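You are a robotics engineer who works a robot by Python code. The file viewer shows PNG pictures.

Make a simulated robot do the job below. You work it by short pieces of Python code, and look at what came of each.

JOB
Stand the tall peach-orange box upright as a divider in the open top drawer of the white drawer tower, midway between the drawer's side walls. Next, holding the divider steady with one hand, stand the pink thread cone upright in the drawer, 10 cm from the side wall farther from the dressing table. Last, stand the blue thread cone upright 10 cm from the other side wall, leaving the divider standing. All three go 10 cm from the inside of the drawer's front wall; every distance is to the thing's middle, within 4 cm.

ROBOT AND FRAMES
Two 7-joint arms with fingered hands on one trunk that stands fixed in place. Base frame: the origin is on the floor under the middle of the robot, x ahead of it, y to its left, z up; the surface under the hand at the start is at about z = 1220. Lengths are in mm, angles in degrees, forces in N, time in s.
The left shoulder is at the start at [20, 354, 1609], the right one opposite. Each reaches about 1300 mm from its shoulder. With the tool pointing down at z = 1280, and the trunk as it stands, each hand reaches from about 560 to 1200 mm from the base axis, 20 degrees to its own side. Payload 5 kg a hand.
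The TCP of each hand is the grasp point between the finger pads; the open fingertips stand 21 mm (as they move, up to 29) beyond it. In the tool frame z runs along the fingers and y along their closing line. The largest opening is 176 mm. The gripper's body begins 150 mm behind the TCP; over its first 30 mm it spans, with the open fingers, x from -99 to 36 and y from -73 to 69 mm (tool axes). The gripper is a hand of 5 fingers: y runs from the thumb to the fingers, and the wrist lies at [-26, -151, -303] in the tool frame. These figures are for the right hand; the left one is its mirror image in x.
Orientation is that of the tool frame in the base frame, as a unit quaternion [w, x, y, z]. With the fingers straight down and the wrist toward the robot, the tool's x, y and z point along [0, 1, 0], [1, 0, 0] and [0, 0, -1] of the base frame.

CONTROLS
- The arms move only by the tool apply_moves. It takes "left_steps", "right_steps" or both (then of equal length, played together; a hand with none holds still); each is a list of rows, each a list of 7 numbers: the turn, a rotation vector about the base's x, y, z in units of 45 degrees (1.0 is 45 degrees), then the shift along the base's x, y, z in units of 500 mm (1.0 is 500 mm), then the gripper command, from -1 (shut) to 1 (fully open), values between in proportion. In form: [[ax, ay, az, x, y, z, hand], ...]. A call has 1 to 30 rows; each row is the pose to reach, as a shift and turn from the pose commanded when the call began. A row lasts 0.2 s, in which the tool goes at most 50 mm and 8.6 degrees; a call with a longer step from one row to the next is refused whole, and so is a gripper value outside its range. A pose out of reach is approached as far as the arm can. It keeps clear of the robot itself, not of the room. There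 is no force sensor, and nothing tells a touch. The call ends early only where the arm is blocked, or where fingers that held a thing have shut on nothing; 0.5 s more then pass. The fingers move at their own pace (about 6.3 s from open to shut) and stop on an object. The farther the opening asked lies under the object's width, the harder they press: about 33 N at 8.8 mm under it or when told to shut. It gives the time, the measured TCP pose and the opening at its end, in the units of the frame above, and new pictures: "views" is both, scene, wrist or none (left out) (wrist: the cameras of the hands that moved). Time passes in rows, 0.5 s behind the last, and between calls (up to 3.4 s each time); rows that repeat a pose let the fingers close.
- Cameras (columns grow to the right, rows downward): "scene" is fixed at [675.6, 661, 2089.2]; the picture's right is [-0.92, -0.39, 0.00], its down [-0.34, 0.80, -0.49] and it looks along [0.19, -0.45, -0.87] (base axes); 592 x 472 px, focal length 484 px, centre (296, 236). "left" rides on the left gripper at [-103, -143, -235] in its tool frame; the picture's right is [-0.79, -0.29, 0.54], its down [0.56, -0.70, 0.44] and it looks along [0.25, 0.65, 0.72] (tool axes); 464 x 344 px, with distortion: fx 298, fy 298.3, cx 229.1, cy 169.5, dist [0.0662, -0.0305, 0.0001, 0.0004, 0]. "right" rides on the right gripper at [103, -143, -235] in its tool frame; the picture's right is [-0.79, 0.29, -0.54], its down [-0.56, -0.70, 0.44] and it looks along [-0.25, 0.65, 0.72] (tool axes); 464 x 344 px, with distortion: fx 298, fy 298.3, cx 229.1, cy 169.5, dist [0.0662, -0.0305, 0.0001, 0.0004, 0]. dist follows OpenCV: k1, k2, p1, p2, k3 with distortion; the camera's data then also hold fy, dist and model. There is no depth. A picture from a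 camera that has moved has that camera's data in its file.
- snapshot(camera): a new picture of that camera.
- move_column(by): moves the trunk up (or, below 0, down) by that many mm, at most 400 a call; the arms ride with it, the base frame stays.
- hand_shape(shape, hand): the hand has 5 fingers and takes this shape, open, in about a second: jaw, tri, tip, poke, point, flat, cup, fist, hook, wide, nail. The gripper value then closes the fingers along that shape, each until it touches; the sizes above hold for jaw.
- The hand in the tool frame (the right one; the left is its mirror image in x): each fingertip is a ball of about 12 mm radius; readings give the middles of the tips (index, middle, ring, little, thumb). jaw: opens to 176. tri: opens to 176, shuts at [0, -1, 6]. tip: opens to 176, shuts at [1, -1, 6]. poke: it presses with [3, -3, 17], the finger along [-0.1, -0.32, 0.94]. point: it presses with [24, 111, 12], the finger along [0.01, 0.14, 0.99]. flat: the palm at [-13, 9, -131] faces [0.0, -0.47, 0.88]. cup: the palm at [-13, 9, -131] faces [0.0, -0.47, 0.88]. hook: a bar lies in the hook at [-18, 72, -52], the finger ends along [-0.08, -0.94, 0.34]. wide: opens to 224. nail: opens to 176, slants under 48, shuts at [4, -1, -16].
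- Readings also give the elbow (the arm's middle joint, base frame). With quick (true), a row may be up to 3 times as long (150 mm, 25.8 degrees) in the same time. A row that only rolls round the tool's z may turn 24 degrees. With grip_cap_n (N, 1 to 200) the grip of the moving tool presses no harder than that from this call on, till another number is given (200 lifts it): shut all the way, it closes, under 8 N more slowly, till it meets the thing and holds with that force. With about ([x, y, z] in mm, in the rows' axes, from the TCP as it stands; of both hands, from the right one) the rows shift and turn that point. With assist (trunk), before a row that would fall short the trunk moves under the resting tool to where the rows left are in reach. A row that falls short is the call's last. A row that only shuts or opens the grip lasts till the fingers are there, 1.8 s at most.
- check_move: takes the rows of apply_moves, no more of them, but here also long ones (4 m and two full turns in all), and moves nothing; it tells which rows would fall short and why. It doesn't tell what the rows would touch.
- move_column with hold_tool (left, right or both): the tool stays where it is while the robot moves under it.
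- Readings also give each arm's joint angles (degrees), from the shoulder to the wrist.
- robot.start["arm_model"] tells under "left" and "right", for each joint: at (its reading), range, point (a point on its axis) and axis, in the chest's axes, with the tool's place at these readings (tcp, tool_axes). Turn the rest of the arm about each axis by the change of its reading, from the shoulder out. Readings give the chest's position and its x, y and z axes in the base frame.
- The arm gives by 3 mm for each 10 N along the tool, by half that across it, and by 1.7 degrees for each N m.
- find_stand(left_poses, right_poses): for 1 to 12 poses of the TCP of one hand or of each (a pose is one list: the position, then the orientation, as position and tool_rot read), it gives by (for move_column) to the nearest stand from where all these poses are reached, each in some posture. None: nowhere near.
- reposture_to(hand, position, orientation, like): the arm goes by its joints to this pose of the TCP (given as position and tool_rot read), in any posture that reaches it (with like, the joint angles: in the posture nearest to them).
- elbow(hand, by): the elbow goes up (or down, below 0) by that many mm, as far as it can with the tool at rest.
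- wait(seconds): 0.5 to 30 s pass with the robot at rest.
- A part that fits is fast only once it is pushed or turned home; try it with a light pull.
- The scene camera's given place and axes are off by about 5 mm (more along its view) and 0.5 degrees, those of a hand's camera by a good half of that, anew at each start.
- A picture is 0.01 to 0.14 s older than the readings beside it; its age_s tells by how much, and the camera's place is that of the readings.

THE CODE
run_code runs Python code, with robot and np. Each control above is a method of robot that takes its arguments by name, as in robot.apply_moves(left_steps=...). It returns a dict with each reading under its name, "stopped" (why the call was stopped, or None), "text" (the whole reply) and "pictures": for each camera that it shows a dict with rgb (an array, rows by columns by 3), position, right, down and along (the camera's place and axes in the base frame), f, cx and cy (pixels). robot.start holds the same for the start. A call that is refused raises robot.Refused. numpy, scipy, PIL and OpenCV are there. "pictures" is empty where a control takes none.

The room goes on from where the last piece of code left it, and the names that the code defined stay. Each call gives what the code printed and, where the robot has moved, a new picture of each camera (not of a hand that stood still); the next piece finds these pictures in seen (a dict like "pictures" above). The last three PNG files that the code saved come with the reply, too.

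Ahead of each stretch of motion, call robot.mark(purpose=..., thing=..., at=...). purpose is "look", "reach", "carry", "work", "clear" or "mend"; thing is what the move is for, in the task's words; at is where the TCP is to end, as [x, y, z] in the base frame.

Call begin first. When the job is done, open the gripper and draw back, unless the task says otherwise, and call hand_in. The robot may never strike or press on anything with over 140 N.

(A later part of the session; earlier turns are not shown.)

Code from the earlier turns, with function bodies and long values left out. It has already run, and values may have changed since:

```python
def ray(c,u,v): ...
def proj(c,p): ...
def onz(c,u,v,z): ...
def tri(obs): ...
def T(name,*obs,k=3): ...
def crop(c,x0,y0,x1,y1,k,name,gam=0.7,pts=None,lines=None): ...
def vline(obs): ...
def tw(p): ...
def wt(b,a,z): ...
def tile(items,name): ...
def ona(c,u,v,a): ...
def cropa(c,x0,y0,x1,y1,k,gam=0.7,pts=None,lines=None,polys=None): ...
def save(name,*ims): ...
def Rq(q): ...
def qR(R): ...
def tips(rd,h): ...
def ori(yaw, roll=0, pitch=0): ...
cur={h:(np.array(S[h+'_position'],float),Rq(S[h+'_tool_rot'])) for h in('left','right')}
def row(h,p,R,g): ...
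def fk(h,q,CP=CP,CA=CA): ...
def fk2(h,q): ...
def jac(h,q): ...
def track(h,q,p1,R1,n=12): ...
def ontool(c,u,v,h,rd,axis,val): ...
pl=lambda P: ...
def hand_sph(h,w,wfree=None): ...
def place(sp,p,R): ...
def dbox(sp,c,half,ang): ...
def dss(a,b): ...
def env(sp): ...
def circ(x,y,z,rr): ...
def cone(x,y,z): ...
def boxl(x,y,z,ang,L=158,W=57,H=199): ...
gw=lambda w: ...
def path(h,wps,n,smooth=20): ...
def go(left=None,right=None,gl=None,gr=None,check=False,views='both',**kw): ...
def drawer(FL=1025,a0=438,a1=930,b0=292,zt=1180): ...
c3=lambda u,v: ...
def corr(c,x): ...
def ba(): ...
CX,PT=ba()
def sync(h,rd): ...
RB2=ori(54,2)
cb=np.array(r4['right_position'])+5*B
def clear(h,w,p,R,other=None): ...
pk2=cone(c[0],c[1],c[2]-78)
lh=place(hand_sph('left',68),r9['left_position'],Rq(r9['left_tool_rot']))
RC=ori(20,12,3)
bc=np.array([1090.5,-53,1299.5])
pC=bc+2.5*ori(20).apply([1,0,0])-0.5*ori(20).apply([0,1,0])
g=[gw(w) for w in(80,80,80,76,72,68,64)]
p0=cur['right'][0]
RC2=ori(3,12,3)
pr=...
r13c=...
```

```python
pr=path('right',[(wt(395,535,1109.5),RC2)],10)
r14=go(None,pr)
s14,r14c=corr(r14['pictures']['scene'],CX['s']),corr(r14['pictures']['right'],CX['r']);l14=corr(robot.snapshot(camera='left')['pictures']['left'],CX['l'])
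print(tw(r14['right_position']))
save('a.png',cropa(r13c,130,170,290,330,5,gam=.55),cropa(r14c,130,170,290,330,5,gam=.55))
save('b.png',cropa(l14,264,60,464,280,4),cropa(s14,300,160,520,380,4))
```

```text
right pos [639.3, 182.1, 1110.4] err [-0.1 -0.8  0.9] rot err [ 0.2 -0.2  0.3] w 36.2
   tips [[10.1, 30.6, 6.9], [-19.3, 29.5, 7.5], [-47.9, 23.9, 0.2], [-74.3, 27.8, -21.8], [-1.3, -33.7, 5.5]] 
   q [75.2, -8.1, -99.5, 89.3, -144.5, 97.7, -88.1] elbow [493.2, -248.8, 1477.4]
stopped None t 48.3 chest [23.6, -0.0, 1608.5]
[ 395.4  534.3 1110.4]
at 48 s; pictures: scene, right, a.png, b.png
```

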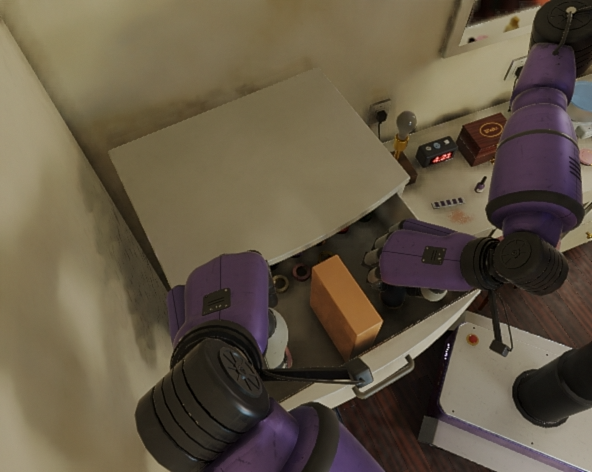

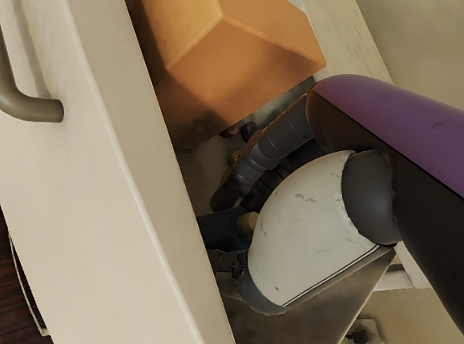

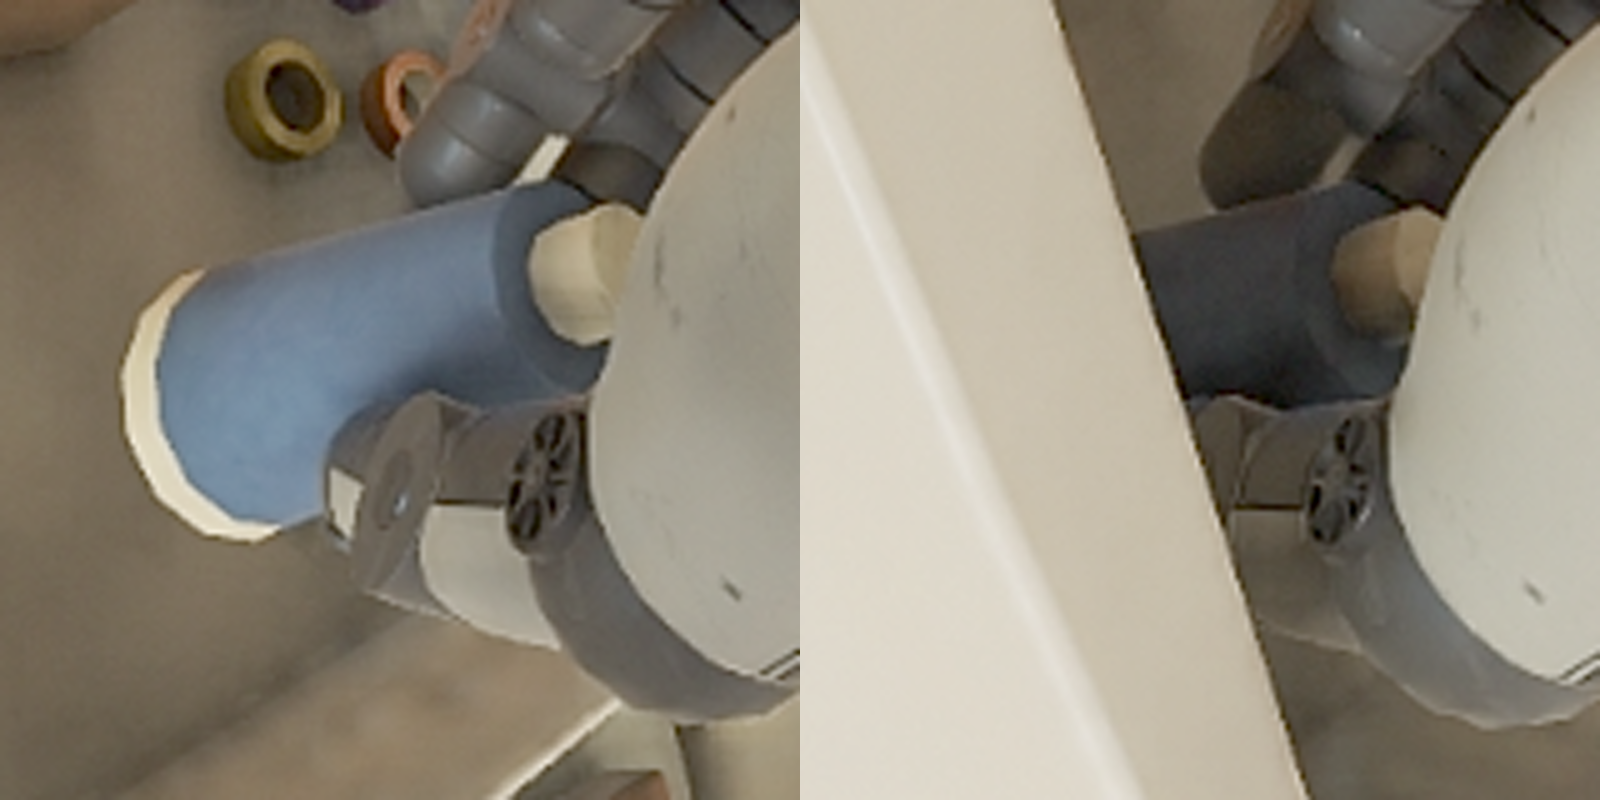

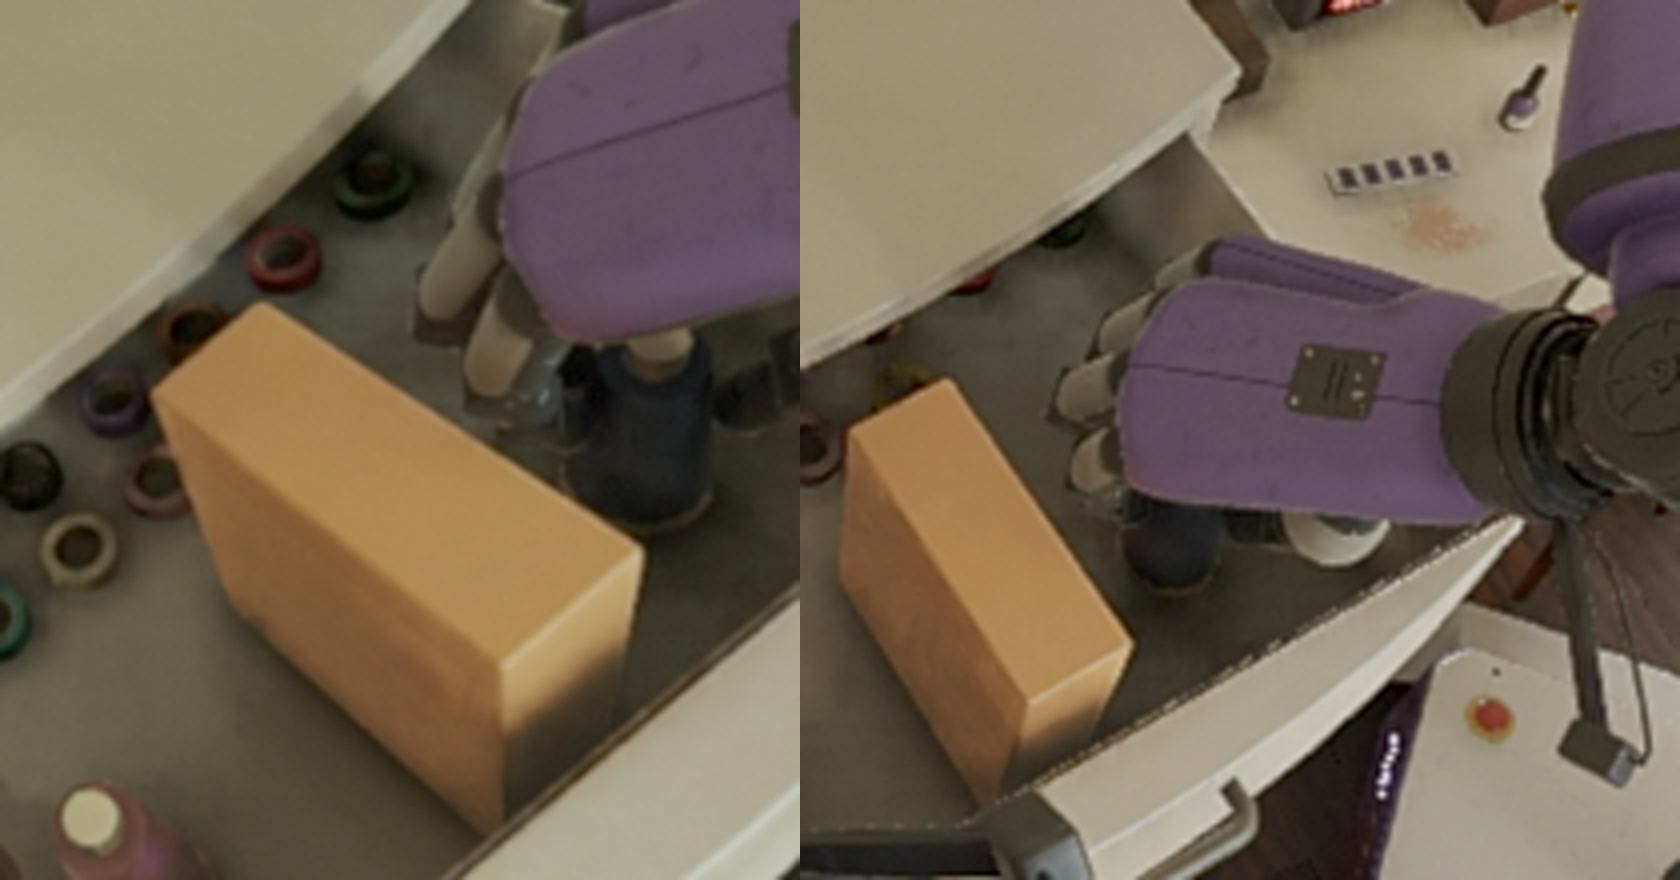

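```python
p0=cur['right'][0];pH=wt(410,490,1385)
pr=[(p0,RC2)]+path('right',[(p0+[0,0,150],RC2),(pH,ori(8,8,3))],11,smooth=15)
g=[gw(68)]*6+[gw(110)]*6
for p,R in pr[::2]: print(tw(p),clear('right',80,p,R,lh))
if go(None,pr,None,g,check=True):
    robot.mark(purpose='clear',thing='blue thread cone',at=pH.tolist())
    r15=go(None,pr,None,g)
    s15,r15c=corr(r15['pictures']['scene'],CX['s']),corr(r15['pictures']['right'],CX['r']);l15=corr(robot.snapshot(camera='left')['pictures']['left'],CX['l'])
    tg=cone(*wt(395,829,1033))+cone(*wt(395,536,1033));tb=boxl(*wt(395,682.5,1033),-37.6,H=198)
    rim=drawer(1032,436,929,295,1182)[3:6]
    save('a.png',cropa(r15c,0,0,464,344,3,polys=tg,lines=tb+rim))
    save('b.png',cropa(l15,224,60,464,344,3,polys=tg,lines=tb+rim),cropa(s15,260,170,500,410,4,polys=tg,lines=tb+rim))
```

```text
[ 395.   535.  1109.5] {'near': 50, 'front': 29, 'top': 30, 'box': 33}
[ 395.   535.  1132.1] {'near': 50, 'front': 41, 'top': 30, 'box': 37}
[ 395.   535.  1192.6] {'near': 50, 'front': 52, 'top': 43, 'box': 38}
[ 396.6  530.3 1270.9] {'near': 87, 'front': 93, 'top': 81, 'box': 73}
[ 404.5  506.4 1339.1] {}
[ 409.4  491.9 1379.6] {}
every row is in reach
right pos [623.5, 139.3, 1384.4] err [-0.3  1.2 -0.6] rot err [-0.  -0.   0.1] w 108.9
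   tips [[10.7, 67.1, 6.8], [-19.4, 66.2, 7.0], [-48.5, 68.9, 0.0], [-73.5, 71.9, -20.8], [-0.2, -69.6, 5.7]] 
   q [98.6, 1.0, -88.3, 105.6, -121.6, 100.2, -89.8] elbow [513.6, -327.5, 1685.4]
stopped None t 52.4 chest [22.5, 1.4, 1607.6]
at 52 s; pictures: scene, right, a.png, b.png
```

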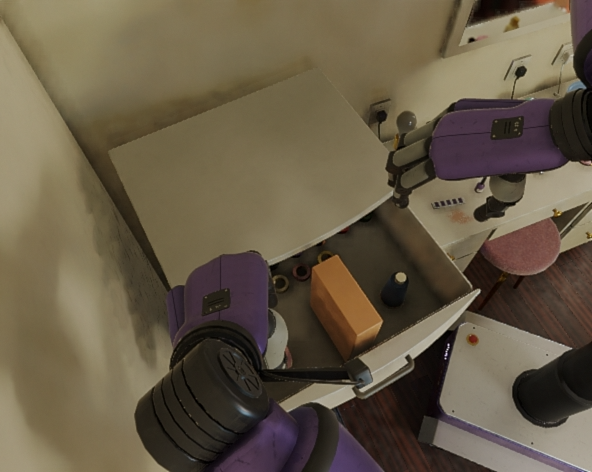

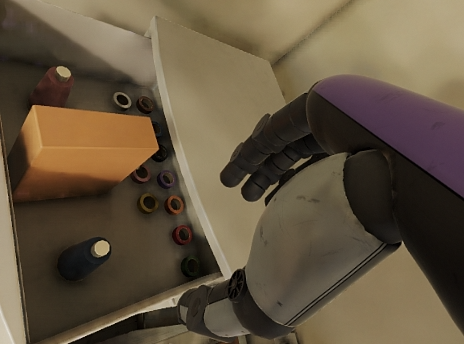

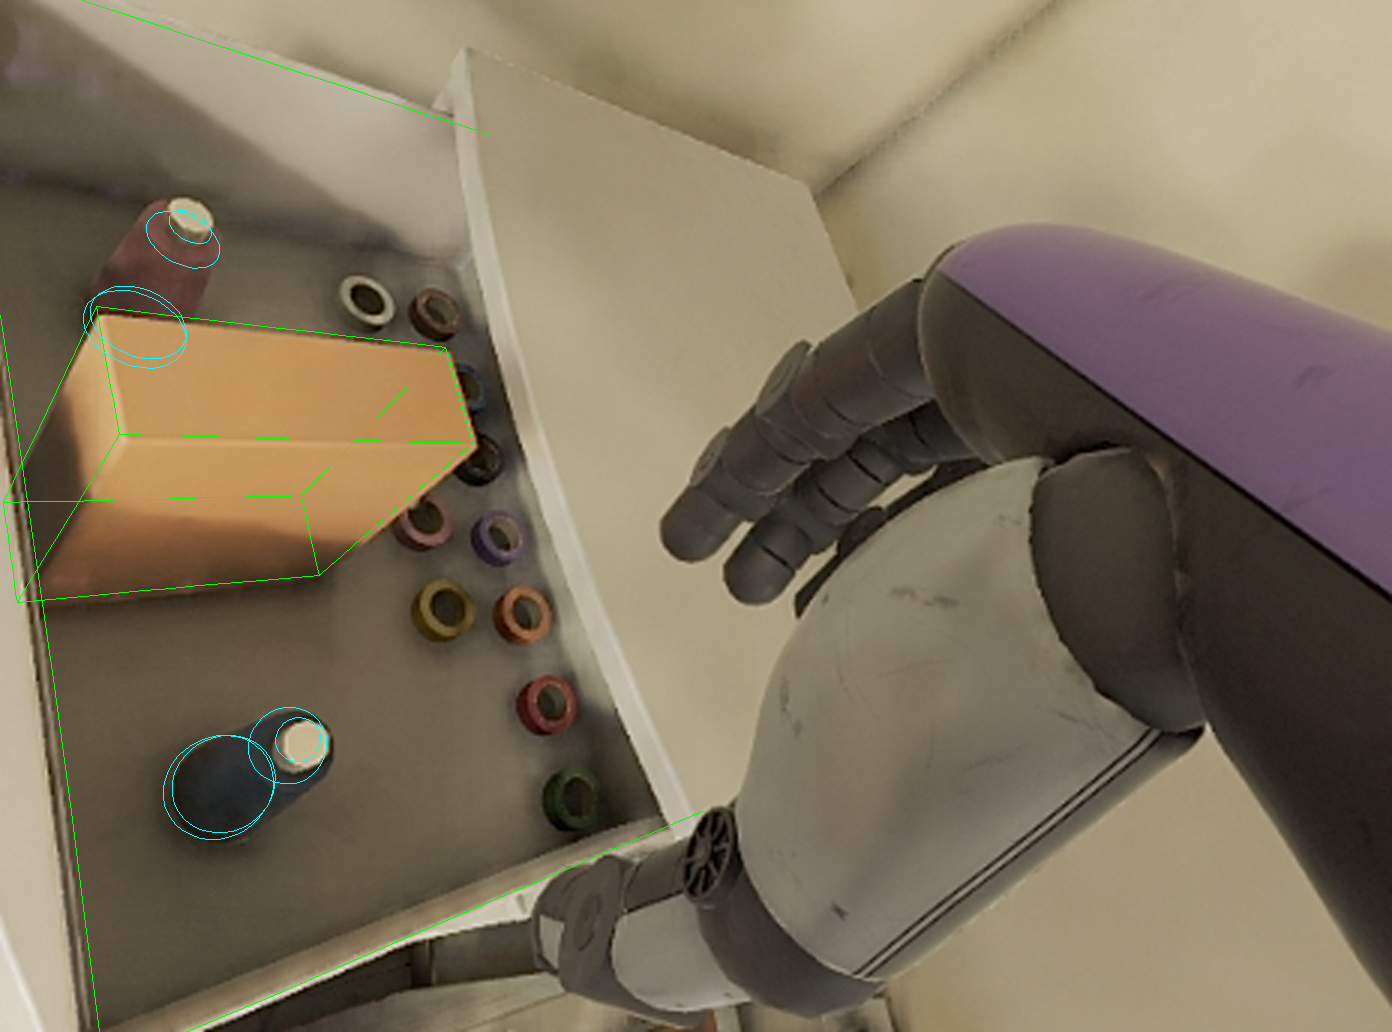

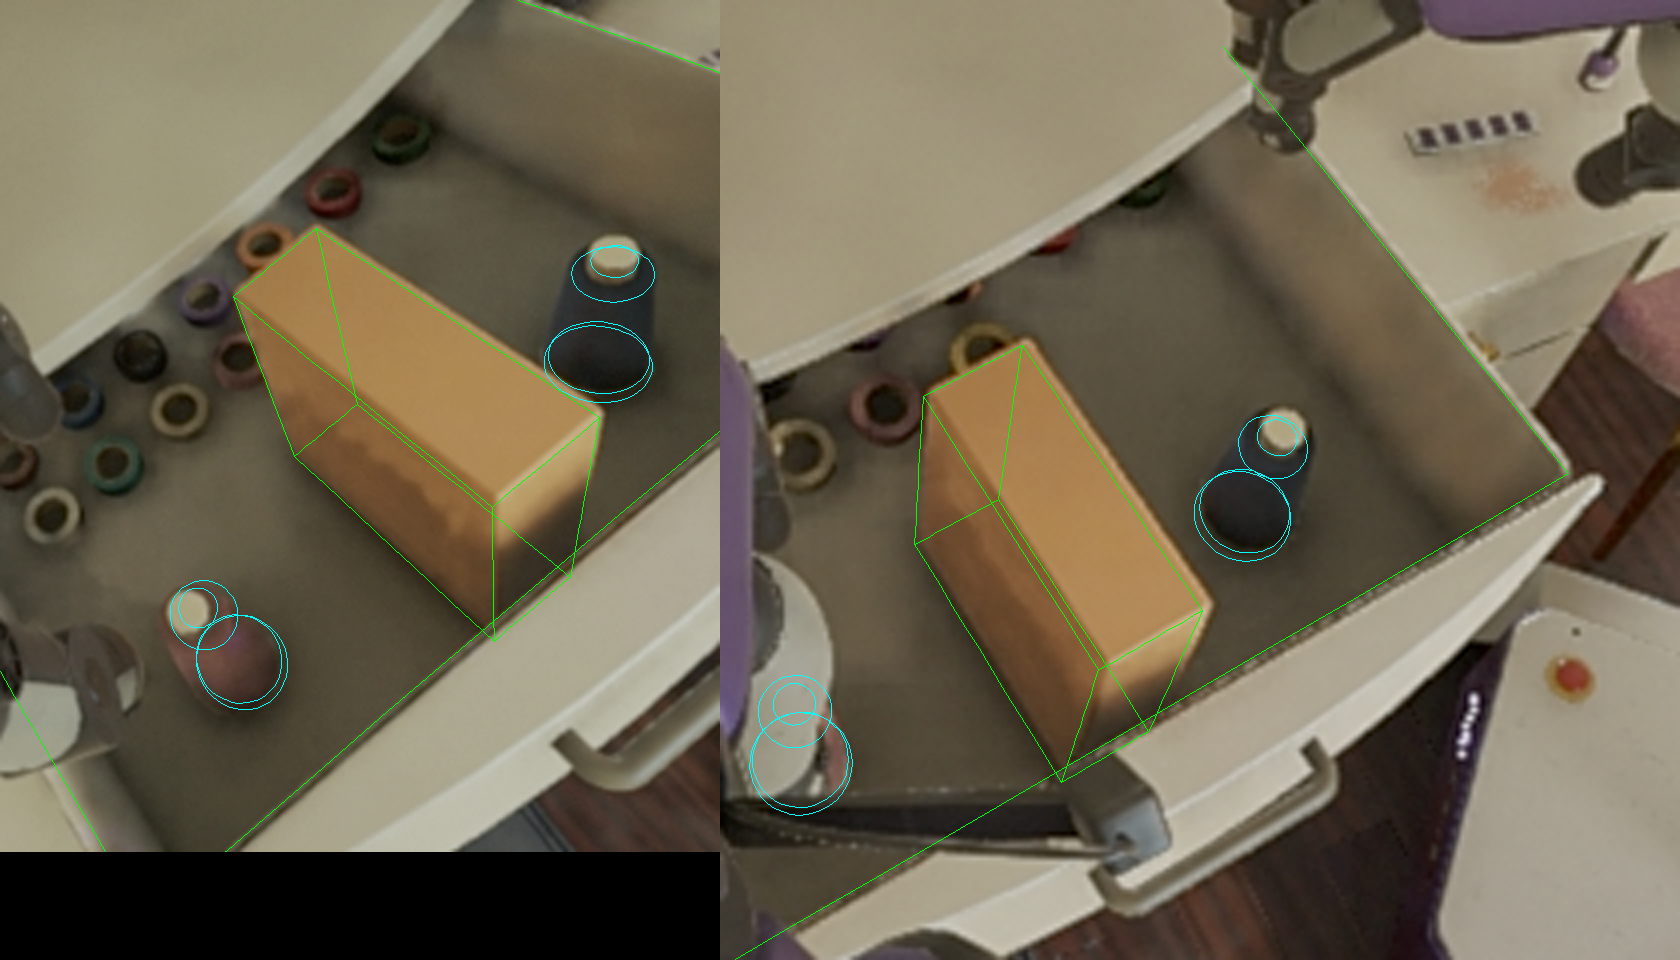

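Request:
hand_in()

```text
Handed in.
```

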